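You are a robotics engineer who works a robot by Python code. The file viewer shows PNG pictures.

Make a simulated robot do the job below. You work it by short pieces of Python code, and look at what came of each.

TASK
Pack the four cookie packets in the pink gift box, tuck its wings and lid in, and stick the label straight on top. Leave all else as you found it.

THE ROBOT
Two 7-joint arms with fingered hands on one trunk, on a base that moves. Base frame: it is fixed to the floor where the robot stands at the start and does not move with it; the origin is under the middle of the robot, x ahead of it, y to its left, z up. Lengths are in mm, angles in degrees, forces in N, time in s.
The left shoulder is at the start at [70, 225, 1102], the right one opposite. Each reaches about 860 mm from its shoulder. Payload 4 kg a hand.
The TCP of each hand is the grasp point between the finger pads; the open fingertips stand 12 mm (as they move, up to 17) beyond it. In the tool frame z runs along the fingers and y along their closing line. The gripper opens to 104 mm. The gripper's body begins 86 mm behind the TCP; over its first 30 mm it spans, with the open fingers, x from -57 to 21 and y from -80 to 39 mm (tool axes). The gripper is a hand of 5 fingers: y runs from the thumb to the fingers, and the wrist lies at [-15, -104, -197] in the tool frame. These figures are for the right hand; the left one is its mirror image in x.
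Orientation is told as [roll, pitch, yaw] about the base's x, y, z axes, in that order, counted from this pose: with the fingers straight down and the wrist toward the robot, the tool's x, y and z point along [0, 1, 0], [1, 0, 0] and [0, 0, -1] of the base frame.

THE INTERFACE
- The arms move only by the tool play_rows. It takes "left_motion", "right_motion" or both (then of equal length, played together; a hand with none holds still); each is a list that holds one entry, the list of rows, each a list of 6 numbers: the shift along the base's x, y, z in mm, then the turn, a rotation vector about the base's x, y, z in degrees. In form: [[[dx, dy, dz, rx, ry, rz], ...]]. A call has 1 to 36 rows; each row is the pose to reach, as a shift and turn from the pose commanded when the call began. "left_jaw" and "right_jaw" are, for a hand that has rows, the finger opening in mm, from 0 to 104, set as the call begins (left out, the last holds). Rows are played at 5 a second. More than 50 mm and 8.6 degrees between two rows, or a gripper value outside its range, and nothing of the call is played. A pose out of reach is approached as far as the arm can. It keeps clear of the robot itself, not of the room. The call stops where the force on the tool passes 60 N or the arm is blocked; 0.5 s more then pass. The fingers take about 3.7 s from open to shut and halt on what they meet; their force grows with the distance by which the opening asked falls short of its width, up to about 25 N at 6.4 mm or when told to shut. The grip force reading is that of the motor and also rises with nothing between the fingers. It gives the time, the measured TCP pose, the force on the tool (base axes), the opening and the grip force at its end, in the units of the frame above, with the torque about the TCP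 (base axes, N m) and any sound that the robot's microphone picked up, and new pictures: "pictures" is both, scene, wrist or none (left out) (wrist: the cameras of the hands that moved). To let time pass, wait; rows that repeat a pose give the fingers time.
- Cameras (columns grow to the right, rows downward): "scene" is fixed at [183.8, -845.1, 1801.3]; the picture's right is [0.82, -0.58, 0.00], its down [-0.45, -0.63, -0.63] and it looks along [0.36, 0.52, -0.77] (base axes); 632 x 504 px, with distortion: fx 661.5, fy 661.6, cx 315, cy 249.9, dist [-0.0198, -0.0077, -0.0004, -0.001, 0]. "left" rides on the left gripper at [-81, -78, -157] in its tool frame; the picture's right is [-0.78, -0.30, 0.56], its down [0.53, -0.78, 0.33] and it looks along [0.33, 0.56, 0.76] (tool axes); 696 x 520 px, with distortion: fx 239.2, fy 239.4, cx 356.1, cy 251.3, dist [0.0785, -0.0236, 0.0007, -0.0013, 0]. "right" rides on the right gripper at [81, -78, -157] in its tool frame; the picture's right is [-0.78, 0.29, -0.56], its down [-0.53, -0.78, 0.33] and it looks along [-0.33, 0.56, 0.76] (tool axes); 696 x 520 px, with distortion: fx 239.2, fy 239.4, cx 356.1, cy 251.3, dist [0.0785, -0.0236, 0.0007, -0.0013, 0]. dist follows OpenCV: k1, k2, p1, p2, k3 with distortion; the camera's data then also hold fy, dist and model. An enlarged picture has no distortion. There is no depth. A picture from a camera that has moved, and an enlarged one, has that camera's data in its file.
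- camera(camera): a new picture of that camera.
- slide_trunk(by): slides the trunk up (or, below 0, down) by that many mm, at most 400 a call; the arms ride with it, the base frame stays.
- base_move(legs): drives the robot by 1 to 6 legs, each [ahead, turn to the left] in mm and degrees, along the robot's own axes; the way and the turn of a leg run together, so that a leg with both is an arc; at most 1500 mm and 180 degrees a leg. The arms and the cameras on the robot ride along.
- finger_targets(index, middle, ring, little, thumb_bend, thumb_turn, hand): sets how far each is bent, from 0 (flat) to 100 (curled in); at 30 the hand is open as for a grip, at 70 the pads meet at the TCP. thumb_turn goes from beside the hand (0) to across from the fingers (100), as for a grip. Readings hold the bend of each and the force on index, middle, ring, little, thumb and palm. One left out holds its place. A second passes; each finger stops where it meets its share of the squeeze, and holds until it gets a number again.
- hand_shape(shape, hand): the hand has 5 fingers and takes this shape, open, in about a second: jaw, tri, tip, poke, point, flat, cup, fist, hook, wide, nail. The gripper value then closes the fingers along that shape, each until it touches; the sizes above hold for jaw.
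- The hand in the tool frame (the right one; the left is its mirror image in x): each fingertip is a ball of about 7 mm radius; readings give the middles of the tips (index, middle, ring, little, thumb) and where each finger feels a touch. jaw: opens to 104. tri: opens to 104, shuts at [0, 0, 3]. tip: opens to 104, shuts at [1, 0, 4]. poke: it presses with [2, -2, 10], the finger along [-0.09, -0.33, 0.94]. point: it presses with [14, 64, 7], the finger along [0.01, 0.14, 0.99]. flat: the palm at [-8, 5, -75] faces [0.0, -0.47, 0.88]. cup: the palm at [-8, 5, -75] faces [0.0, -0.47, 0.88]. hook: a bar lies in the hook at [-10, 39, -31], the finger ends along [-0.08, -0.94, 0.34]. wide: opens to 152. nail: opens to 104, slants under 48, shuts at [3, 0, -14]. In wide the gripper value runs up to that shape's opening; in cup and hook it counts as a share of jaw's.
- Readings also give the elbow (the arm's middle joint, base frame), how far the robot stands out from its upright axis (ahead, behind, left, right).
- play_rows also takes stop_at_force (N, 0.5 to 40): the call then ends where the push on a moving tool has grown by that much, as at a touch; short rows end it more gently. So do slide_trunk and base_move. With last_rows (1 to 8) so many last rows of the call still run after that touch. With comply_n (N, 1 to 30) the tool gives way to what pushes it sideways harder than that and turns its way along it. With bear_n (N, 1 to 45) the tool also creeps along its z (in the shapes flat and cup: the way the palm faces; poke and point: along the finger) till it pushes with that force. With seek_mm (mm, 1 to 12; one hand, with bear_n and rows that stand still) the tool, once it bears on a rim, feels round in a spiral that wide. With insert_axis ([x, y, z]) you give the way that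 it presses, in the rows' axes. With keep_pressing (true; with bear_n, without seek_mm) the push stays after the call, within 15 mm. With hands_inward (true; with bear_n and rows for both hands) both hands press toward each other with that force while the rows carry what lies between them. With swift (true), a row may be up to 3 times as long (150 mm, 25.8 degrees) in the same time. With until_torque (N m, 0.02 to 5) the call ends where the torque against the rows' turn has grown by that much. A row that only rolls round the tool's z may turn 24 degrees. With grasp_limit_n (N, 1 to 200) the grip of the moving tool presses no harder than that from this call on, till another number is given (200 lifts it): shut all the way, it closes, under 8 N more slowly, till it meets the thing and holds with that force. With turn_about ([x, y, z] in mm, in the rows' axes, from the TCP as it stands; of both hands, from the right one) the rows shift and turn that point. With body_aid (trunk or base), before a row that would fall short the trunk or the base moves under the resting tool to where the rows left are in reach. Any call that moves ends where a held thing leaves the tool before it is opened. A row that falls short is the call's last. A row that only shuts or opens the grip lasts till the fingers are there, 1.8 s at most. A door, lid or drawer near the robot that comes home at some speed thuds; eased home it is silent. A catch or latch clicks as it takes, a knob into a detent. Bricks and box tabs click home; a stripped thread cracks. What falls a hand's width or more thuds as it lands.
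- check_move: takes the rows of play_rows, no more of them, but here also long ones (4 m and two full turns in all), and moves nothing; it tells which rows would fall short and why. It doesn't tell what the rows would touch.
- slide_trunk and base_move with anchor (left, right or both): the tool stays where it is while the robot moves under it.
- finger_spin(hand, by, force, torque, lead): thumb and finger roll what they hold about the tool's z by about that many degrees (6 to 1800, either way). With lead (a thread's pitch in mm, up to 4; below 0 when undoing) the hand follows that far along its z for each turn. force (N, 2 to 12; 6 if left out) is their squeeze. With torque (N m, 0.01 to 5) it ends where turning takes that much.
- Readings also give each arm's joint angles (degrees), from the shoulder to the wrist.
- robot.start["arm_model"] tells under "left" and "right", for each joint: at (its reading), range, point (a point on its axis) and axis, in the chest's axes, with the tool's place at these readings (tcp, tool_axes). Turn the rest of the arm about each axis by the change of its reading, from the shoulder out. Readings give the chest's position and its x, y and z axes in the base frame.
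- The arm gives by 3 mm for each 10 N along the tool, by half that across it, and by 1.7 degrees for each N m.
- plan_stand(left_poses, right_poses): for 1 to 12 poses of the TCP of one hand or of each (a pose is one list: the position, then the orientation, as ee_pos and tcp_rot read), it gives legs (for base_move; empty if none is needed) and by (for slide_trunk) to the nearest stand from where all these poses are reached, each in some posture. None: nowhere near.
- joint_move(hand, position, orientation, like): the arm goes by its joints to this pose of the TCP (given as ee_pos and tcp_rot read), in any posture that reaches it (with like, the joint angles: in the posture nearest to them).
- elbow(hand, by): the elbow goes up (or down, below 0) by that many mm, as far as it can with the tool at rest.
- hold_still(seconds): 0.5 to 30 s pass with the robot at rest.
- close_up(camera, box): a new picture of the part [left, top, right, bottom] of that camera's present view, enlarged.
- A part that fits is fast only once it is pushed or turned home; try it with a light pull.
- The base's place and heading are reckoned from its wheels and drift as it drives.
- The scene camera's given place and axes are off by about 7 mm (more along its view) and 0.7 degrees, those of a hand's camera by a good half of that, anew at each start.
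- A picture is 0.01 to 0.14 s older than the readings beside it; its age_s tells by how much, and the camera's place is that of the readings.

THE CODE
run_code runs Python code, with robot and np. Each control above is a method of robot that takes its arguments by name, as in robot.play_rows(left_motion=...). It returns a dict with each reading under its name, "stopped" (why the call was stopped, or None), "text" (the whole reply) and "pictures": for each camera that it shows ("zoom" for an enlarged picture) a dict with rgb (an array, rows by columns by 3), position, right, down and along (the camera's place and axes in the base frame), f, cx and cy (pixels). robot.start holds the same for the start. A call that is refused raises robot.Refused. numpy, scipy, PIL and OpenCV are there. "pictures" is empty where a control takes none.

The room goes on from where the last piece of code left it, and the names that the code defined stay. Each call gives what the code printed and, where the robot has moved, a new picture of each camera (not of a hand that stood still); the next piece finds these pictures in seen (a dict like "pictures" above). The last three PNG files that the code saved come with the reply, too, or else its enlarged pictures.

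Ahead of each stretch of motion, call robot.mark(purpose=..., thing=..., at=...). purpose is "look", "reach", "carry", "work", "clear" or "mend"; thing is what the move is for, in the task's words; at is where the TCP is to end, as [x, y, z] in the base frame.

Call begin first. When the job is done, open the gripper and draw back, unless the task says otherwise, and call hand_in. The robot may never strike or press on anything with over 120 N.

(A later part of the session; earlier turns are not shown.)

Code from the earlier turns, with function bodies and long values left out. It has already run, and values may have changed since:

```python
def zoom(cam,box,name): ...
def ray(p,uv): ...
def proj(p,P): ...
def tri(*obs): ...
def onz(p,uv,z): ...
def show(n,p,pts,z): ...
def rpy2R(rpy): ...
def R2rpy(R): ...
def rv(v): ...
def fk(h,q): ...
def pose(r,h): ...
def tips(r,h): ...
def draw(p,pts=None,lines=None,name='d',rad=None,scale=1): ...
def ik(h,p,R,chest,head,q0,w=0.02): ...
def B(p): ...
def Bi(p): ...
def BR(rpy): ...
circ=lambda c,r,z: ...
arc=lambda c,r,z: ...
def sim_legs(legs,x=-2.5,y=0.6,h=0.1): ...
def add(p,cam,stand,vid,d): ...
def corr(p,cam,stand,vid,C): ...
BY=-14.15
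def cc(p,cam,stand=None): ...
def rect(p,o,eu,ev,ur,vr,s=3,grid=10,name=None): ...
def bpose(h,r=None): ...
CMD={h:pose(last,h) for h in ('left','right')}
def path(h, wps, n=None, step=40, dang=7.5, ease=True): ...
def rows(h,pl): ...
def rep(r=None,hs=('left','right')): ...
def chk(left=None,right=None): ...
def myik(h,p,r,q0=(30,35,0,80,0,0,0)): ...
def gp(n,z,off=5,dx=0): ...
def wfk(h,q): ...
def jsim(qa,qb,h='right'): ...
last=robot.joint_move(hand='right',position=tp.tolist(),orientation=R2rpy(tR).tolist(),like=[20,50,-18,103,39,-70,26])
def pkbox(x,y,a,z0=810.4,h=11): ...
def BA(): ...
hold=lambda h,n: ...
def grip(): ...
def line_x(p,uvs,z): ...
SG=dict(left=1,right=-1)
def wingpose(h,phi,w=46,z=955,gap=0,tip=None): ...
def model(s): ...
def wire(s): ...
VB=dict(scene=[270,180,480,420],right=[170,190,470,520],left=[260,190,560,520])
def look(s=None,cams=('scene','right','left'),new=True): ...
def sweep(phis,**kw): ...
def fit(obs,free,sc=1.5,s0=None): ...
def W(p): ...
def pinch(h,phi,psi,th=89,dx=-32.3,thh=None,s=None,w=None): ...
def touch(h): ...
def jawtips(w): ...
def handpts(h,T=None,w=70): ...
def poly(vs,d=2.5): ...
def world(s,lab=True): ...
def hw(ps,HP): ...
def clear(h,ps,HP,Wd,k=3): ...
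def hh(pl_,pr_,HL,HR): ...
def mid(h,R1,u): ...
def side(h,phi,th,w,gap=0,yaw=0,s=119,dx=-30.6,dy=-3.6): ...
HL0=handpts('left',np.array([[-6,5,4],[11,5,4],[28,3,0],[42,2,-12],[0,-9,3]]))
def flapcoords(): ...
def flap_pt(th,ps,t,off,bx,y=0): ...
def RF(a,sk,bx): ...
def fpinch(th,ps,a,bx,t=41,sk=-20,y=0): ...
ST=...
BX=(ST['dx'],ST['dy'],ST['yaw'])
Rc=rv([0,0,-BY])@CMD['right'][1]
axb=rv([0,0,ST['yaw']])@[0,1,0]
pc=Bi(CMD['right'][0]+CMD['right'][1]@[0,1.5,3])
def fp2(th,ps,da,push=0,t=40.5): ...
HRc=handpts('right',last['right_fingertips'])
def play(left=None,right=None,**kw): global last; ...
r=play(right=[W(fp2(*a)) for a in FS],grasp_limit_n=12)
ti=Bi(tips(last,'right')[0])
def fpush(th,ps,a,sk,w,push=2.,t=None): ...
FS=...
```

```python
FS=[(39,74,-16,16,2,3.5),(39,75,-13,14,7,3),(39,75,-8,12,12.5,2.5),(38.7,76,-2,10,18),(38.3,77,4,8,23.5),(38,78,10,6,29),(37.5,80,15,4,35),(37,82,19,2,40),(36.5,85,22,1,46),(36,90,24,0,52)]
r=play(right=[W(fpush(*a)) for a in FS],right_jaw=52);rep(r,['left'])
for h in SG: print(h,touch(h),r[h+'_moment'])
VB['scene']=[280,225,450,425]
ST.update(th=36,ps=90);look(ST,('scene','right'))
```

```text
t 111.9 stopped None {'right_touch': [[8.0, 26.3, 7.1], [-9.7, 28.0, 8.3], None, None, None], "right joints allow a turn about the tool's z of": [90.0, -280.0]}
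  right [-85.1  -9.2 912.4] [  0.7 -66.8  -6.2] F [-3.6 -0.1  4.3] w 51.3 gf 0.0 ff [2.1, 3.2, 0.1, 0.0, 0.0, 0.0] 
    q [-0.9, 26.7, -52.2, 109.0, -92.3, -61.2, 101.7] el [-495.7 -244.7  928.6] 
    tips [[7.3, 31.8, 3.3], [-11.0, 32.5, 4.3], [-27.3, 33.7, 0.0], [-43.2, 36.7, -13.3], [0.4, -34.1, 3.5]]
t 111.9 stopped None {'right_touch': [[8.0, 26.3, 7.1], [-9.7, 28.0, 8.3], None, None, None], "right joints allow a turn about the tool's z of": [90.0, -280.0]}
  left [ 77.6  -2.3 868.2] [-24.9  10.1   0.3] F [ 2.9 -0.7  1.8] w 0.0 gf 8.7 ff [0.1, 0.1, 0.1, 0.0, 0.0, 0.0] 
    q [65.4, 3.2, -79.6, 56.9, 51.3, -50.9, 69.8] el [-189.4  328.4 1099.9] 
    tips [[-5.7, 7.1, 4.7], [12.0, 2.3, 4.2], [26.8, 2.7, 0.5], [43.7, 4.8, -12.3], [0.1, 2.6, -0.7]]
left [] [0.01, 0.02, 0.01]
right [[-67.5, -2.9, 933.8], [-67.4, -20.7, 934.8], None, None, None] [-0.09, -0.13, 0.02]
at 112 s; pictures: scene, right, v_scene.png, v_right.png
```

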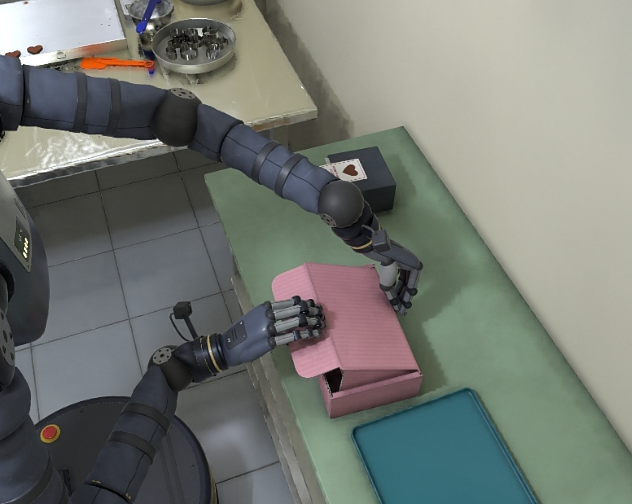

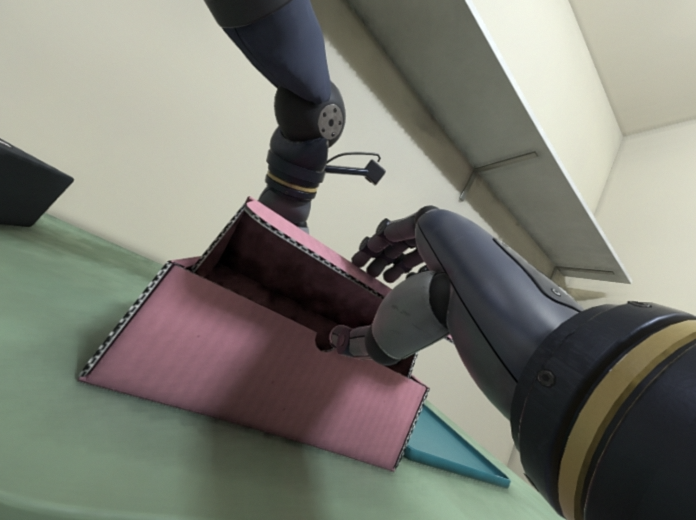

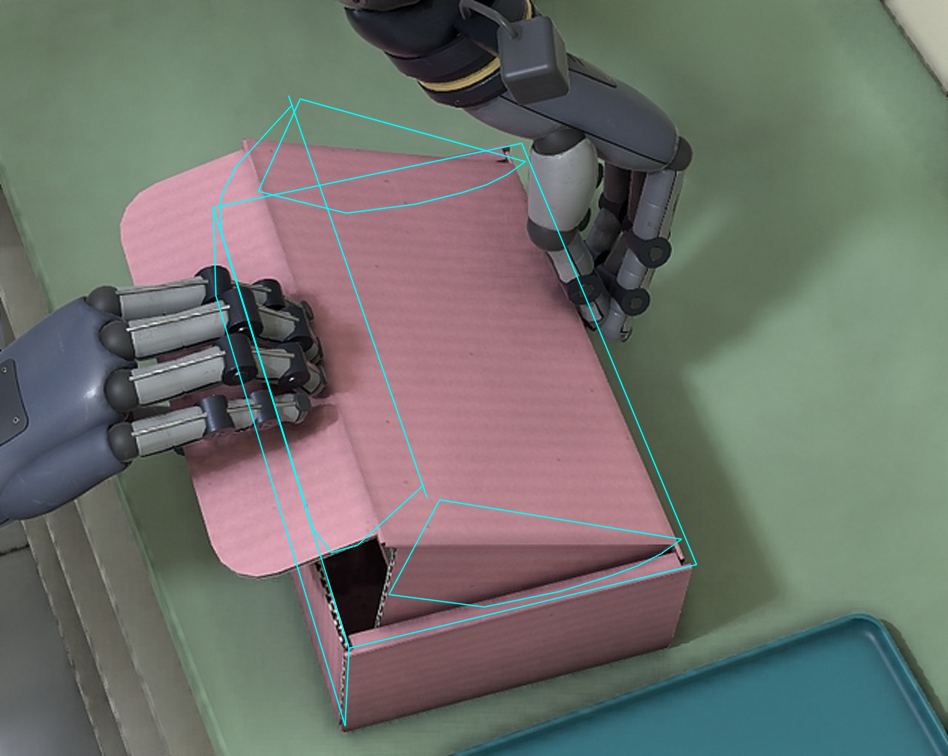

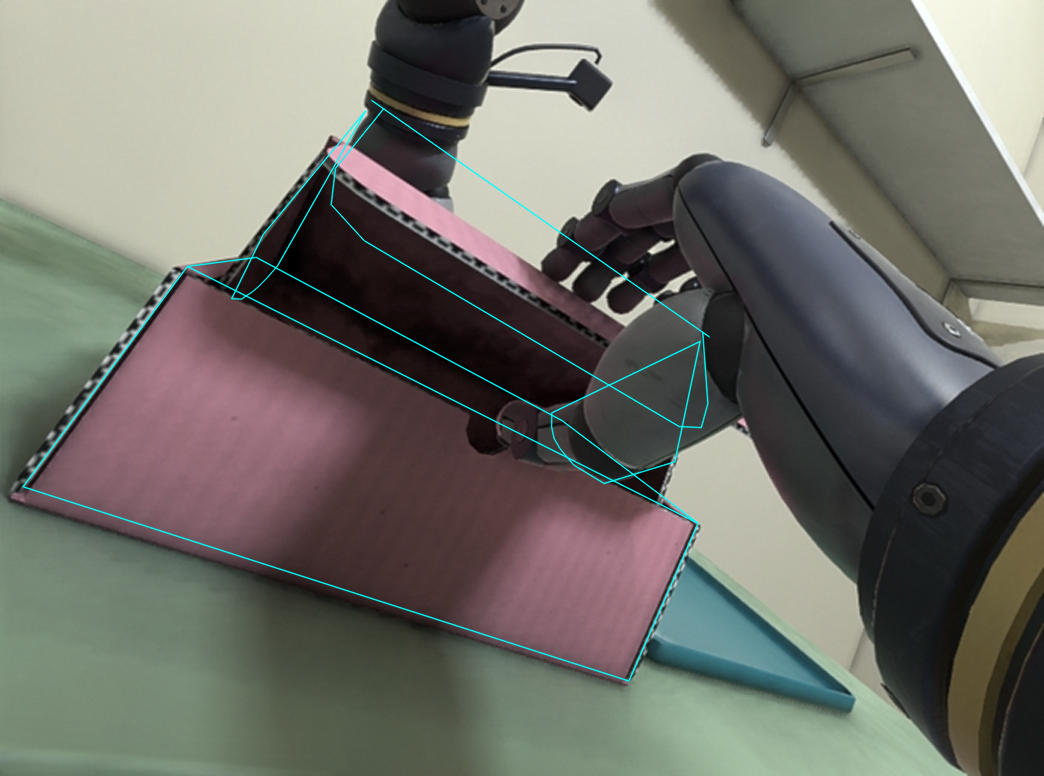

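```python
ST=fit(dict(scene=dict(FRb=(343,730),BRb=(673,646),BRt=(691,568),FRt=(345,651),lidR=(383,543),lidL=(245,139),fRd=(245,575),fLd=(121,232)),
 right=dict(FLt=(176,268),FRt=(700,525),FLb=(10,497),FRb=(627,685),lidL=(331,137))),['dx','dy','yaw','th','ps'],s0=dict(ST,th=24,ps=47))
flapcoords()
q=[robot.camera(camera='scene') for i in range(2)];print(q[0].keys())
look(ST,('scene','right'),new=False)
_=zoom('right',[345,225,415,290],'c1')
```

```text
{'dx': -4.8, 'dy': -13.5, 'yaw': -4.4, 'th': 24.4, 'pl': 88.0, 'pr': 88.0, 'ps': 37.3} res [ -0.7  -1.2  -1.4  -2.1  -0.1  -2.8   0.   -0.5   0.2  -1.2   0.    0.6
 -12.9 -14.6   0.8   2.1   2.4  -0.1   0.3   0.    1.   -0.4   1.9  -0.5
   2.2   1.1]
[-6.1  5.7 -0.5] 6.2 29.5
[ -4.7 -12.    0.5] 4.7 18.8
dict_keys(['stopped', 'text', 'taken', 'pictures'])
at 112 s; pictures: v_scene.png, v_right.png, c1.png
```

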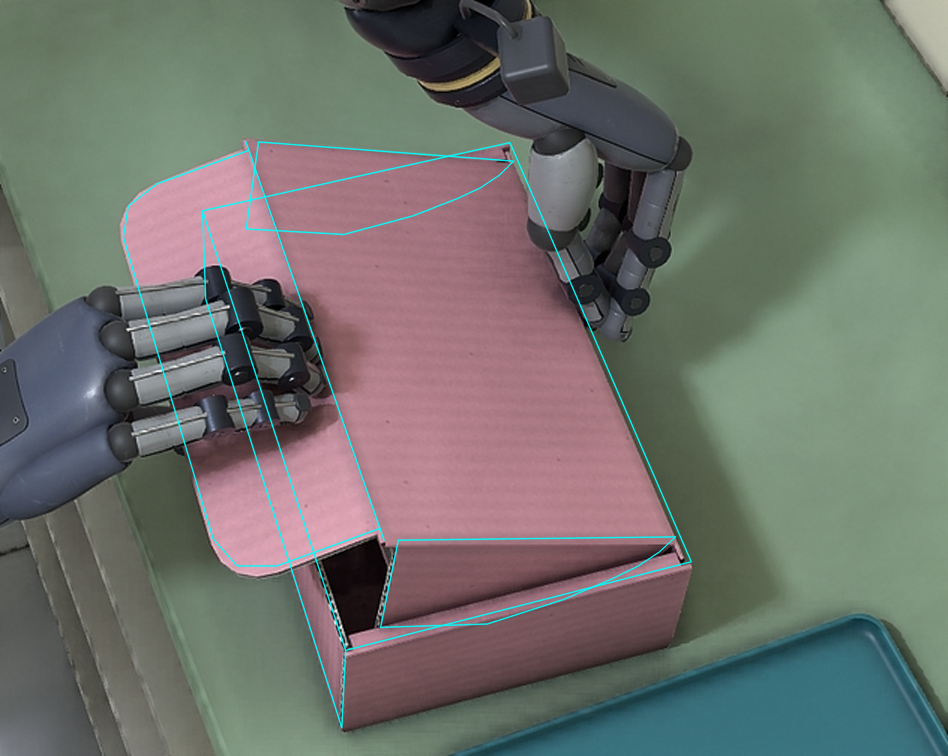

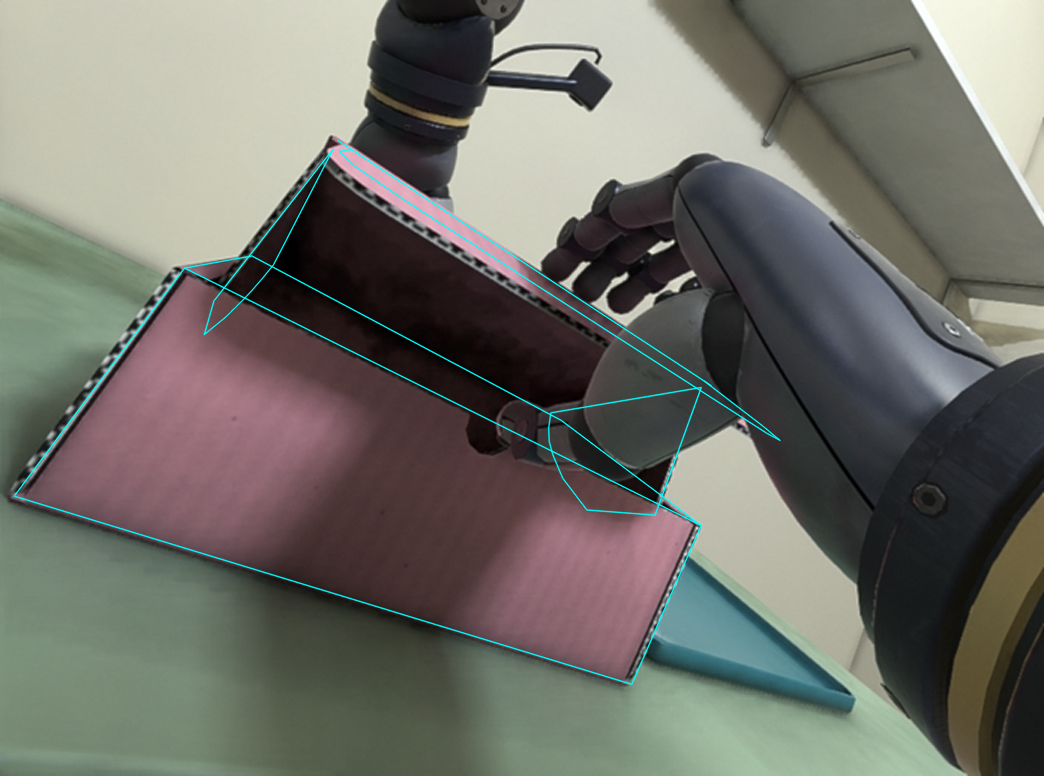

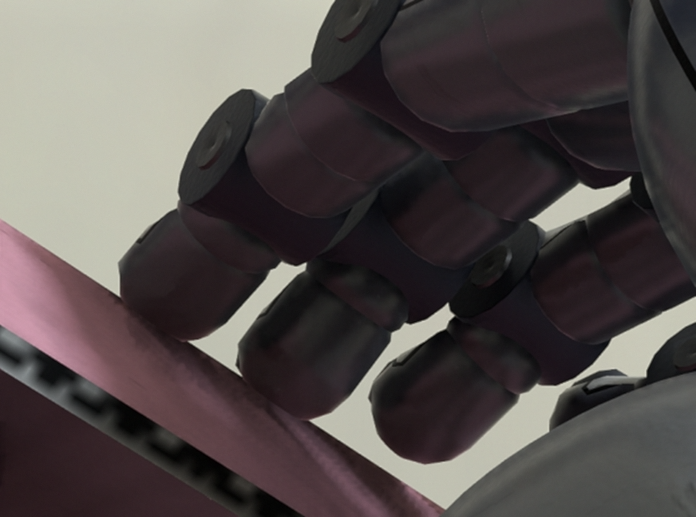

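```python
ST['ps']=40;BX=(ST['dx'],ST['dy'],ST['yaw'])
IDX=lambda w:np.array([7,w/2+6,3.7]);THB=lambda w:np.array([0,-w/2-8.2,3.3])
def byfinger(th,ps,t,a,w=52,dz=0):
    R=RF(a,0,BX)
    c=flap_pt(th,ps,t,8.3,BX,6) if t>=0 else flap_pt(th,0,t,8.3,BX,6)
    return c+[0,0,dz]-R@IDX(w),R
def bythumb(th,ps,t,a,w=52,push=0):
    R=RF(a,0,BX);b=np.radians(th-ps)
    return flap_pt(th,ps,t,9.3-push,BX,-1)-R@THB(w),R
print(Bi(CMD['right'][0]),byfinger(24.4,40,6,24)[0])
out=[(25,39,9,29),(25.5,39,12,36),(26,39,13,44),(26,39,13,52),(26.5,39,13,60),(27,39,13,68),(27,39,13,76),(27,38,11,82),(27,37,2,85),(27,36,-6,84)]
H52=handpts('right',w=52);k=[i for i,n in enumerate(H52[1]) if n[:2]=='th' or n[-1] not in '3'];H52t=(H52[0][k],[H52[1][i] for i in k])
for a in out:
    p=byfinger(*a);print(a,p[0],clear('right',W(p),H52t,world(dict(ST,th=a[0],ps=a[1])),2),hh(CMD['left'],W(p),HL0,H52))
sw=[(26.5,41,54,80,52,0),(26,49,54,73,51,.5),(25.5,57,54,65,50,1),(25.5,65,54,57,50,1.5),(25.5,73,54,49,50,2),(25.5,81,54,42,50,2.5),(26,89,54,36,50,3),(27.3,96,54,32,50,3),(28,102,54,30,50,3),(28,107,54,29,50,3)]
k=[i for i,n in enumerate(H52[1]) if n!='th3'];H52f=(H52[0][k],[H52[1][i] for i in k])
for a in sw:
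    p=bythumb(*a[:5]);Wd=world(dict(ST,th=a[0],ps=a[1]));print(a,p[0],clear('right',W(p),H52f,Wd,2),clear('right',W(p),H52,{'f':Wd['front']},2))
chk(right=[W(byfinger(*a)) for a in out]+[W(bythumb(*a)) for a in sw])
```

```text
[-83.4  -8.6 910.8] [-86.3  -8.2 912.9]
(25, 39, 9, 29) [-90.7  -7.9 915.3] [(13.4, 'flap', 'index2'), (15.5, 'lid', 'index2')] (98, 'flange', 'index2')
(25.5, 39, 12, 36) [-96.1  -7.4 918.3] [(13.4, 'flap', 'index2'), (15.9, 'lid', 'middle2')] (98, 'flange', 'index2')
(26, 39, 13, 44) [-99.5  -7.2 922.6] [(13.2, 'flap', 'index2'), (15.0, 'lid', 'middle2')] (96, 'wrist', 'index1')
(26, 39, 13, 52) [-102.1   -7.   926.3] [(10.3, 'flap', 'th3'), (13.5, 'lid', 'middle2')] (93, 'wrist', 'index1')
(26.5, 39, 13, 60) [-103.6   -6.9  931.5] [(7.3, 'flap', 'th3'), (12.0, 'lid', 'middle2')] (88, 'wrist', 'index1')
(27, 39, 13, 68) [-104.5   -6.8  937. ] [(5.3, 'flap', 'th3'), (10.5, 'lid', 'middle2')] (83, 'wrist', 'index1')
(27, 39, 13, 76) [-105.4   -6.7  941.4] [(7.4, 'flap', 'th3'), (8.7, 'lid', 'middle2')] (78, 'wrist', 'index1')
(27, 38, 11, 82) [-103.6   -6.9  945.4] [(7.7, 'lid', 'middle2'), (7.8, 'flap', 'middle2')] (71, 'wrist', 'index1')
(27, 37, 2, 85) [-94.6  -7.5 948.9] [(6.2, 'flap', 'th3'), (10.7, 'lid', 'index2')] (63, 'wrist', 'index1')
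(27, 36, -6, 84) [-82.1  -8.5 945.2] [(-1.6, 'flap', 'th3'), (13.2, 'lid', 'index2')] (57, 'cam', 'palm')
(26.5, 41, 54, 80, 52, 0) [-81.1  -8.6 943.7] [(2.2, 'lid', 'index3'), (4.4, 'flap', 'index3')] [(60.9, 'f', 'th3'), (124.3, 'table', 'th3')]
(26, 49, 54, 73, 51, 0.5) [-82.2  -8.5 938.4] [(1.5, 'lid', 'index3'), (3.4, 'flap', 'index3')] [(52.9, 'f', 'th3'), (115.1, 'table', 'th3')]
(25.5, 57, 54, 65, 50, 1) [-82.9  -8.5 933.5] [(1.5, 'lid', 'index3'), (2.8, 'flap', 'index3')] [(44.6, 'f', 'th3'), (105.9, 'table', 'th3')]
(25.5, 65, 54, 57, 50, 1.5) [-82.2  -8.5 930.5] [(2.2, 'lid', 'index3'), (2.8, 'flap', 'index3')] [(37.1, 'f', 'th3'), (98.9, 'table', 'th3')]
(25.5, 73, 54, 49, 50, 2) [-81.2  -8.6 927.5] [(2.6, 'lid', 'index3'), (2.8, 'flap', 'index3')] [(29.4, 'f', 'th3'), (92.4, 'table', 'th3')]
(25.5, 81, 54, 42, 50, 2.5) [-79.2  -8.7 924.4] [(2.4, 'lid', 'index3'), (2.6, 'flap', 'index3')] [(21.6, 'f', 'th3'), (86.6, 'table', 'th3')]
(26, 89, 54, 36, 50, 3) [-76.1  -9.  922.8] [(2.3, 'lid', 'index3'), (2.5, 'flap', 'index3')] [(15.0, 'f', 'th3'), (83.0, 'table', 'th3')]
(27.3, 96, 54, 32, 50, 3) [-72.2  -9.3 923.8] [(2.3, 'lid', 'index3'), (2.6, 'flap', 'index3')] [(11.9, 'f', 'th3'), (82.9, 'table', 'th3')]
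(28, 102, 54, 30, 50, 3) [-68.   -9.6 923.4] [(2.4, 'lid', 'index3'), (3.6, 'flap', 'index3')] [(9.7, 'f', 'th3'), (82.0, 'table', 'th3')]
(28, 107, 54, 29, 50, 3) [-64.2  -9.9 921.8] [(2.8, 'lid', 'index3'), (5.3, 'flap', 'ring3')] [(7.7, 'f', 'th3'), (80.1, 'table', 'th3')]
20 every row is in reach
right fingertips at the last pose, as now bent (base frame): [[556.0, -371.0, 948.0], [550.0, -388.0, 948.0], [543.0, -402.0, 951.0], [528.0, -414.0, 959.0], [523.0, -366.0, 890.0]]
at 112 s; pictures: scene
```

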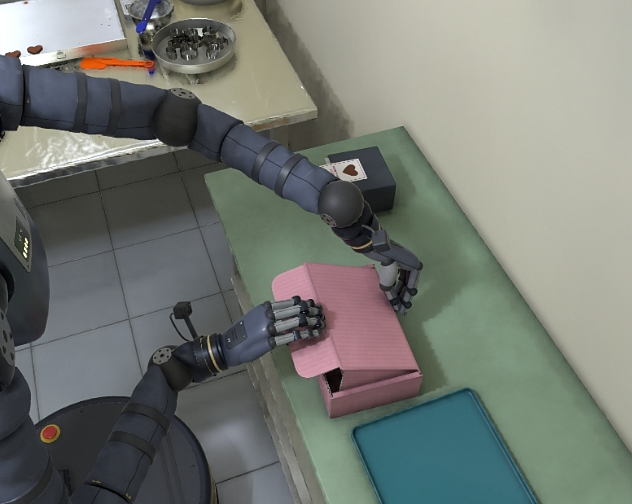

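```python
robot.mark(purpose='mend',thing='front flap of the lid',at=B(bythumb(28,107,54,29)[0]).tolist())
out=[(24.7,39,8,29),(25.3,39,11,36),(26,39,13,44),(26,39,14,52),(26.5,39,14,60),(26.5,39,14,68),(26.5,39,14,76),(26.5,38,13,83),(26.5,37,5,88),(26.5,36,-2,87),(26.5,36,-7,83)]
r=play(right=[W(byfinger(*a)) for a in out]);rep(r,['left'])
ST.update(th=26.5,ps=38);flapcoords();look(ST,('scene','right'))
```

```text
t 114.6 stopped None {'right_touch': [None, None, None, None, [2.6, -39.5, 11.9]], "right joints allow a turn about the tool's z of": [40.0, -250.0]}
  right [-81.2  -8.4 943.4] [-0.2 -7.4 -5. ] F [-1.2  0.1  0.8] w 53.1 gf 0.1 ff [0.0, 0.1, 0.0, 0.0, 1.2, 0.0] 
    q [18.9, 14.3, -32.3, 126.4, -4.8, -99.4, 37.0] el [-379.3 -185.9  930.1] 
    tips [[6.1, 33.5, 3.3], [-10.6, 32.7, 4.5], [-27.3, 33.7, 0.0], [-43.2, 36.7, -13.3], [0.4, -34.5, 2.3]]
t 114.6 stopped None {'right_touch': [None, None, None, None, [2.6, -39.5, 11.9]], "right joints allow a turn about the tool's z of": [40.0, -250.0]}
  left [ 77.8  -3.  867.5] [-24.8  10.2   0.3] F [0.4 0.1 1.3] w 0.0 gf 2.8 ff [0.0, 0.0, 0.1, 0.0, 0.0, 0.1] 
    q [65.3, 3.1, -79.7, 56.8, 51.2, -50.8, 69.8] el [-189.4  328.4 1099.9] 
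    tips [[-8.4, 4.8, 5.2], [10.6, 2.5, 3.7], [26.8, 2.7, 0.5], [43.7, 4.8, -12.3], [0.2, -1.9, -0.9]]
[-59.2   2.2 -12.5] 60.6 38.4
at 115 s; pictures: scene, right, v_scene.png, v_right.png
```

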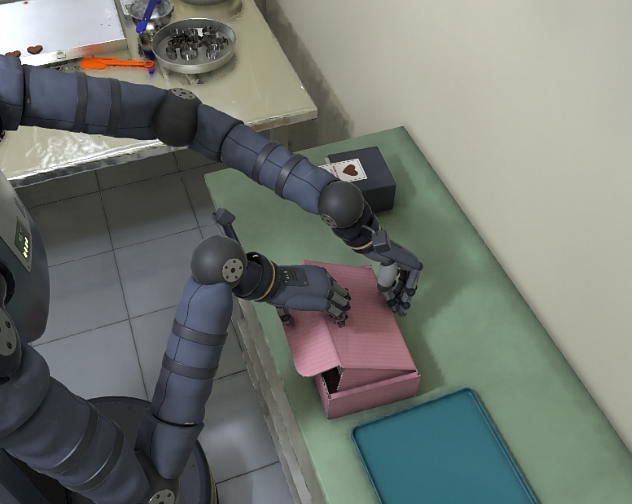

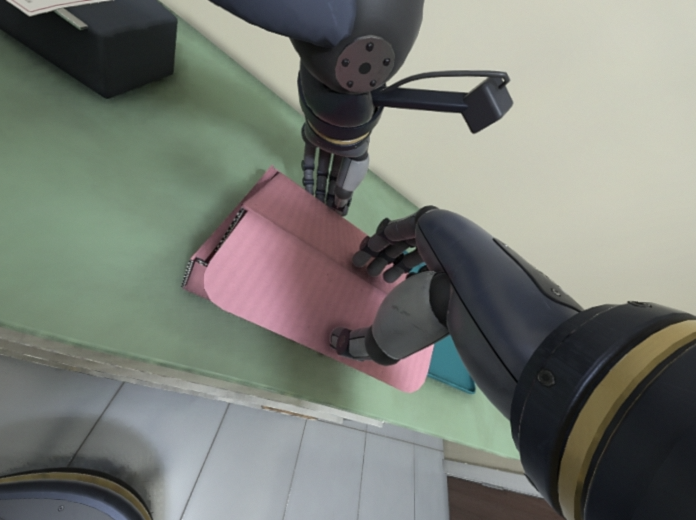

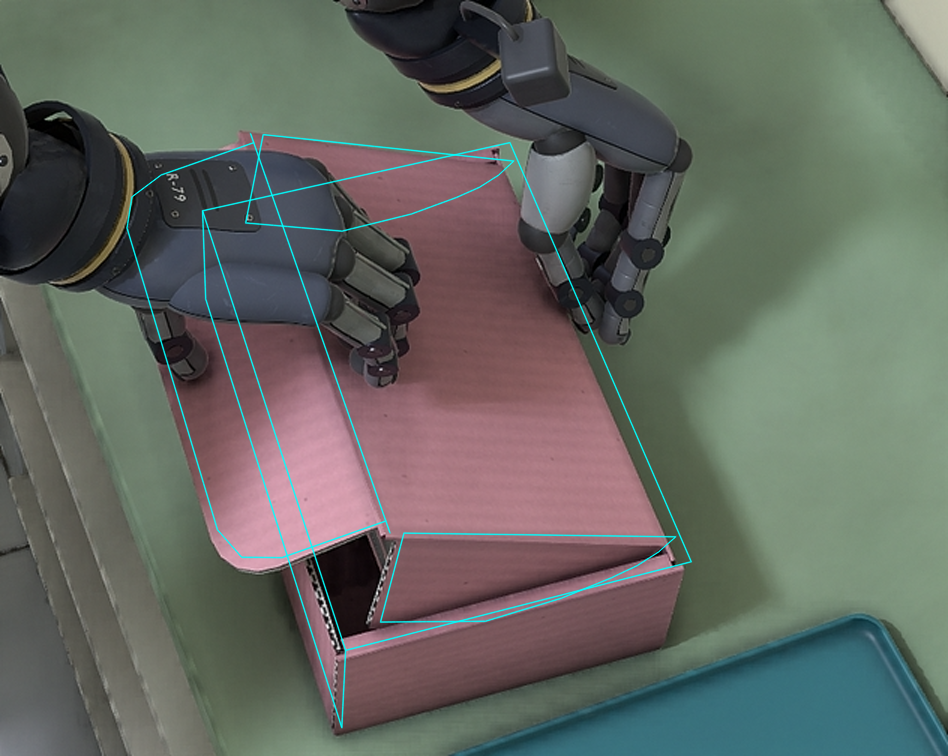

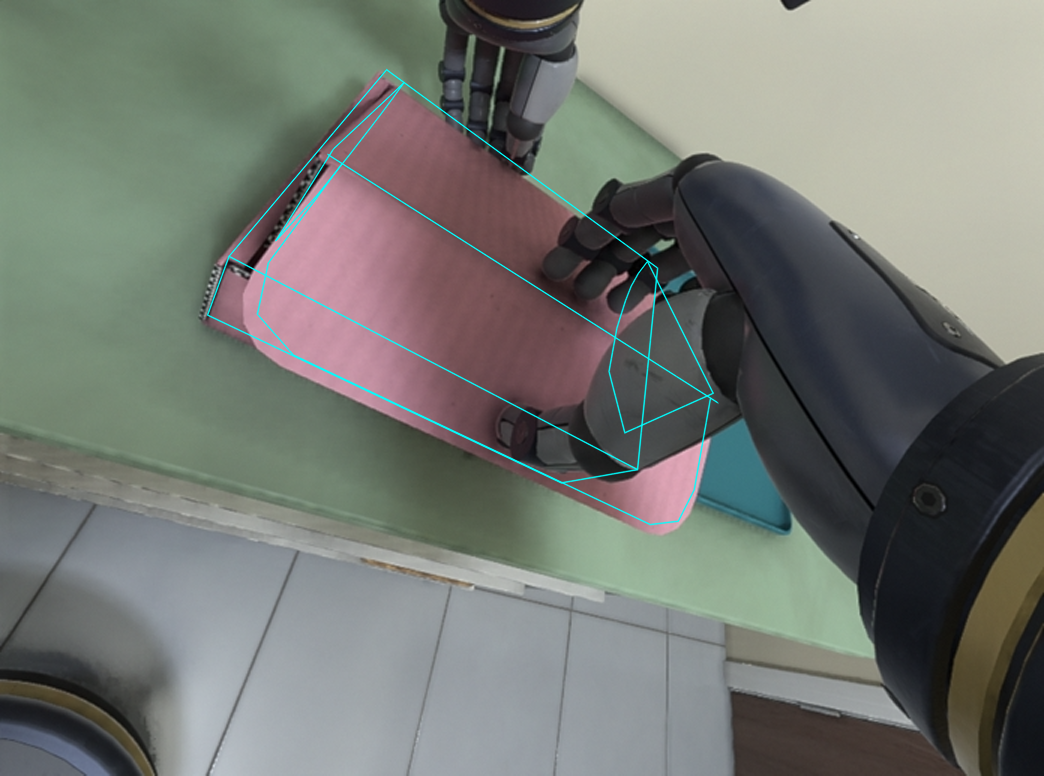

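```python
NAIL=np.array([2.6,-39.5,11.9])
def bythumb(th,ps,a,dx,push=0,t=56,dw=0):
    bx=(dx,ST['dy'],ST['yaw']);R=RF(a,0,bx)
    return flap_pt(th,ps,t,1.5-push,bx,1.5)-R@(NAIL+[0,dw/2,0]),R
print(Bi(CMD['right'][0]),bythumb(27,41,83,-9)[0])
sw=[(26.5,48,76,-8.5,.5),(26,57,68,-7,.8),(26,65,60,-6,1),(26,73,52,-5,1.3),(26,81,45,-4.3,1.5),(26.5,89,39,-3.7,1.7),(27.5,95,35,-3.4,1.8)]
r=play(right=[W(bythumb(*a)) for a in sw]);rep(r,['left'])
ST.update(th=27.5,ps=95,dx=-3.5);flapcoords()
VB['right']=[40,130,480,520];look(ST,('scene','right'))
```

```text
[-81.9  -8.5 943.1] [-80.2  -9.1 944.7]
t 116.5 stopped None {'left_touch': [None, None, None, None, [1.6, -4.5, -1.1]], 'right_touch': [None, None, None, None, [1.9, -37.3, 11.8]], "right joints allow a turn about the tool's z of": [60.0, -300.0]}
  right [-67.2  -9.1 931.4] [ -0.1 -55.   -4.8] F [-3.7 -0.9  1.1] w 51.9 gf 0.1 ff [0.1, 0.0, 0.1, 0.0, 3.8, 0.1] 
    q [-2.6, 22.9, -42.7, 118.2, -69.8, -52.4, 78.9] el [-501.9 -229.4  920.1] 
    tips [[6.1, 33.5, 3.3], [-10.6, 32.7, 4.5], [-27.3, 33.7, 0.0], [-43.2, 36.7, -13.3], [-1.2, -33.3, 2.9]]
t 116.5 stopped None {'left_touch': [None, None, None, None, [1.6, -4.5, -1.1]], 'right_touch': [None, None, None, None, [1.9, -37.3, 11.8]], "right joints allow a turn about the tool's z of": [60.0, -300.0]}
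  left [ 78.7  -3.  866.8] [-24.8  10.1   0.2] F [ 3.6 -0.   0.7] w 0.8 gf 4.1 ff [0.1, 0.0, 0.1, 0.1, 8.1, 0.0] 
    q [65.4, 3.1, -79.7, 56.8, 51.2, -50.8, 69.8] el [-189.4  328.4 1099.9] 
    tips [[-8.4, 4.8, 5.2], [10.8, 2.0, 3.9], [26.8, 2.7, 0.5], [43.7, 4.8, -12.3], [0.6, -1.3, -2.1]]
[-21.8   1.4 -47.2] 52.0 92.6
at 116 s; pictures: scene, right, v_scene.png, v_right.png
```

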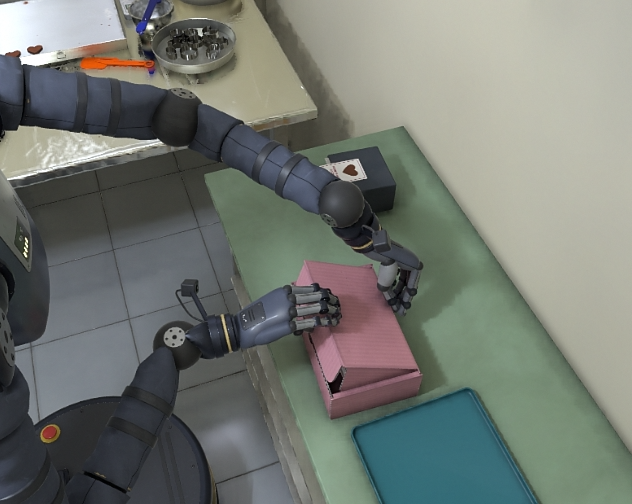

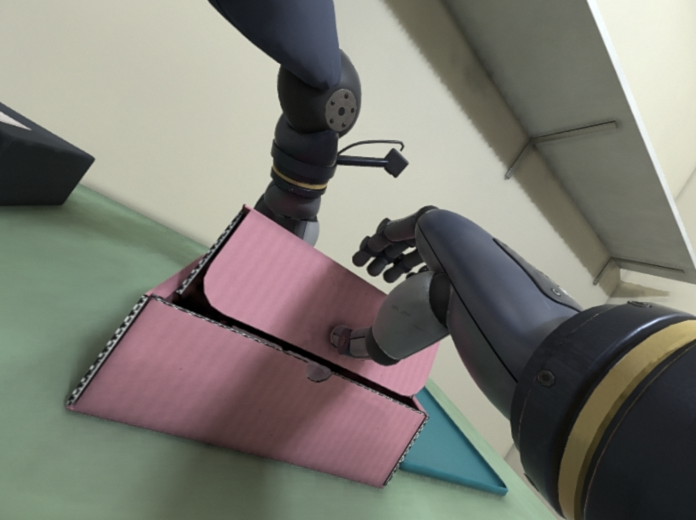

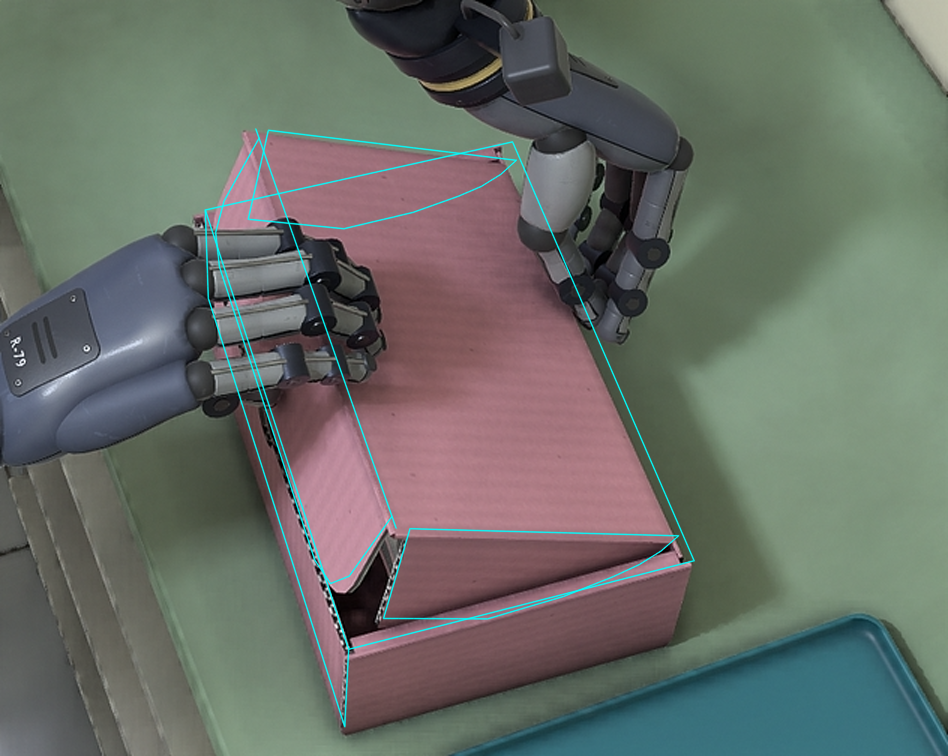

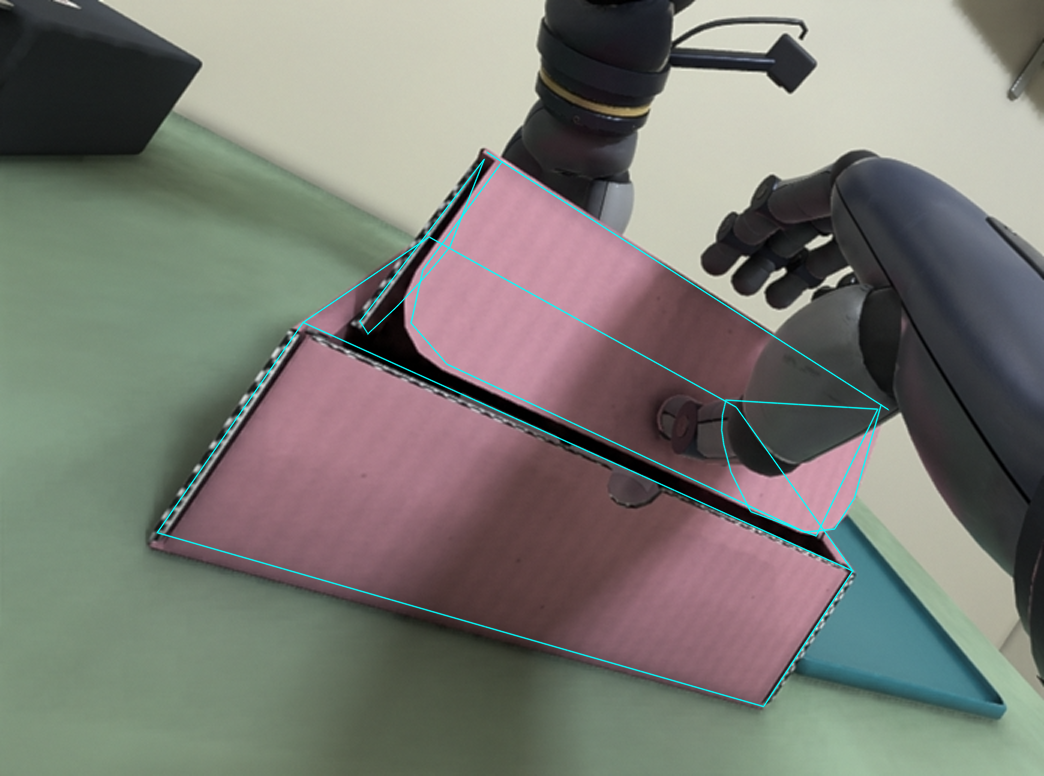

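```python
ST=fit(dict(scene=dict(FRb=(344,734),BRb=(671,643),BRt=(690,564),FRt=(346,654),lidR=(391,533),lidL=(245,131),fRd=(330,592)),
 right=dict(FLt=(292,329),FRt=(856,574),FLb=(149,546),FRb=(765,709),lidL=(483,150),fLd=(446,367))),['dx','dy','yaw','th','ps'])
flapcoords()
NAIL=np.array([1.9,-37.8,11.8])
print(Bi(CMD['right'][0]),bythumb(ST['th'],ST['ps'],35,ST['dx'],t=53)[0])
```

```text
{'dx': -6.4, 'dy': -13.7, 'yaw': -3.7, 'th': 27.2, 'pl': 88.0, 'pr': 88.0, 'ps': 102.9} res [ -0.9  -1.8  -0.9  -1.4  -0.1  -1.7  -0.1  -0.6   0.3  -0.3   0.4   0.9
  -0.  -12.2   2.3   0.1   0.1   0.    0.4  -0.2   0.7   0.5   1.2   1.7
   0.3   0.6]
[-18.6   2.7 -46.5] 50.1 95.5
[-65.3  -9.8 928.6] [-63.  -10.4 927.4]
at 116 s; pictures: none, as the robot has not moved
```

```python
ST['ps']=97
g1=cc(zoom('scene',[305,350,365,400],'g1'),'scene');g2=cc(zoom('right',[135,190,300,340],'g2'),'right')
draw(g1,lines=wire(ST),name='g1',scale=1.5);draw(g2,lines=wire(ST),name='g2',scale=1.5)
P=model(ST);print((P['fRd']-P['FRt'])@rv([0,0,ST['yaw']]))
```

```text
[-1.2 38.5  6.6]
at 116 s; pictures: g1.png, g2.png
```

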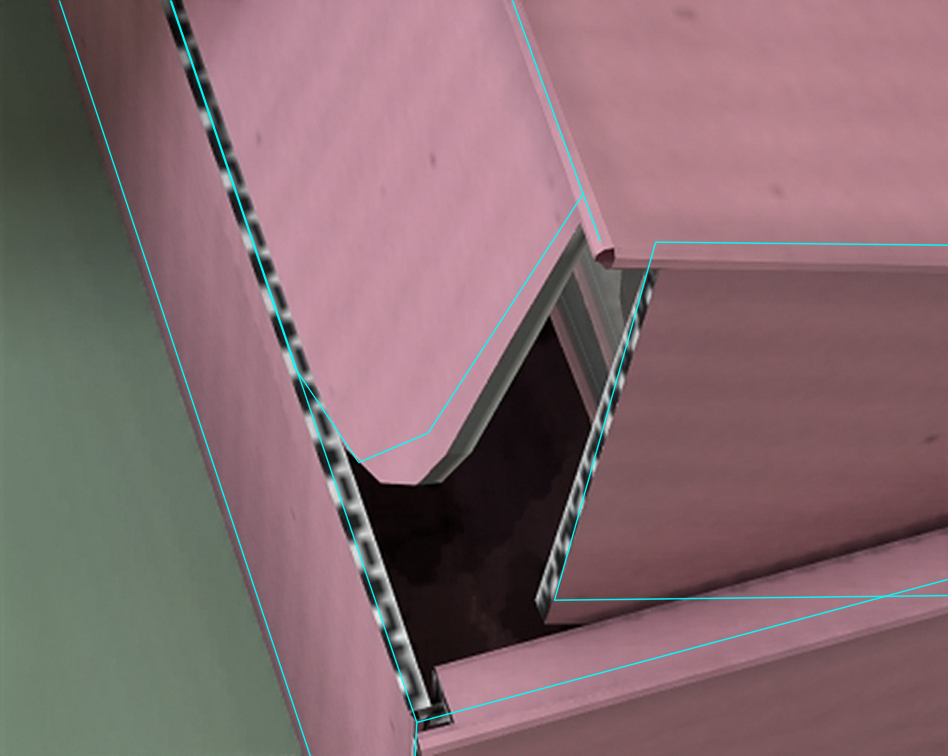

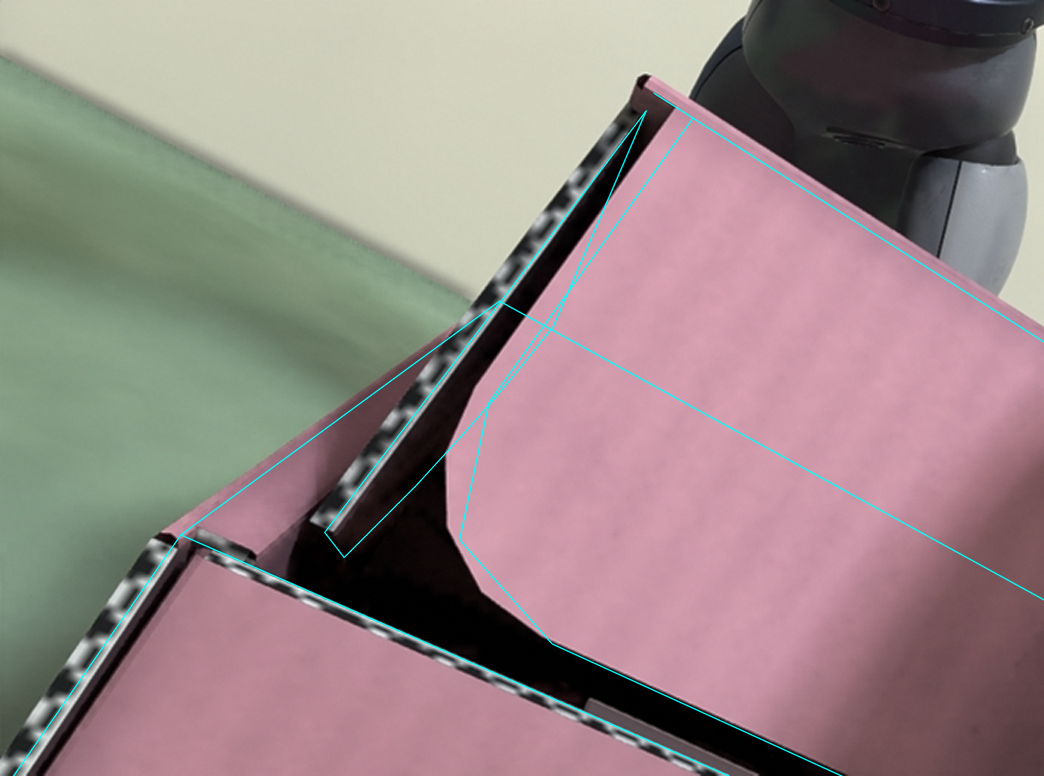

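```python
Rl=rv([0,0,BY+ST['yaw']]);p0,R_=CMD['right']
pl=[(p0+Rl@[dx,0,dz]-R_@[0,dw/2,0],R_) for dx,dz,dw in [(4,-.8,3),(7.5,-1.5,9),(8,-2,14.5),(8,-3.5,20),(8,-5,26),(7.5,-6,26)]]
r=play(right=pl,right_jaw=26);rep(r,['left'])
ST.update(th=20,ps=103,dx=-5.5);flapcoords();look(ST,('scene','right'))
g1=cc(zoom('scene',[305,350,365,400],'g1'),'scene')
```

```text
t 118.2 stopped None {'left_touch': [None, None, None, None, [1.4, -2.7, -0.8]], 'right_touch': [[6.1, 16.5, 5.3], None, None, None, [-1.0, -16.9, 8.1]], "right joints allow a turn about the tool's z of": [60.0, -300.0]}
  right [-65.4  -8.3 914.6] [  0.2 -55.3  -5. ] F [-4.1 -0.6  3. ] w 32.3 gf 5.7 ff [1.9, 0.1, 0.2, 0.1, 4.1, 0.0] 
    q [-3.1, 22.6, -42.9, 115.1, -73.2, -51.4, 83.1] el [-507.2 -226.9  920.9] 
    tips [[5.6, 21.3, 4.2], [-11.2, 22.5, 3.0], [-26.8, 22.0, 0.0], [-43.9, 21.9, -12.9], [-0.1, -18.9, 1.9]]
t 118.2 stopped None {'left_touch': [None, None, None, None, [1.4, -2.7, -0.8]], 'right_touch': [[6.1, 16.5, 5.3], None, None, None, [-1.0, -16.9, 8.1]], "right joints allow a turn about the tool's z of": [60.0, -300.0]}
  left [ 78.5  -3.  866.9] [-24.8  10.1   0.2] F [2.1 0.  0.2] w 0.0 gf 8.4 ff [0.0, 0.0, 0.1, 0.0, 8.0, 0.1] 
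    q [65.4, 3.1, -79.7, 56.8, 51.2, -50.8, 69.8] el [-189.4  328.4 1099.9] 
    tips [[-9.0, 4.9, 4.8], [11.4, 1.5, 3.2], [26.8, 2.7, 0.5], [43.7, 4.8, -12.3], [0.6, -1.3, -2.1]]
[15.1  7.3  1.1] 15.1 -155.8
[ -1.7   0.6 -28. ] 28.0 106.5
at 118 s; pictures: scene, right, v_scene.png, v_right.png, g1.png
```

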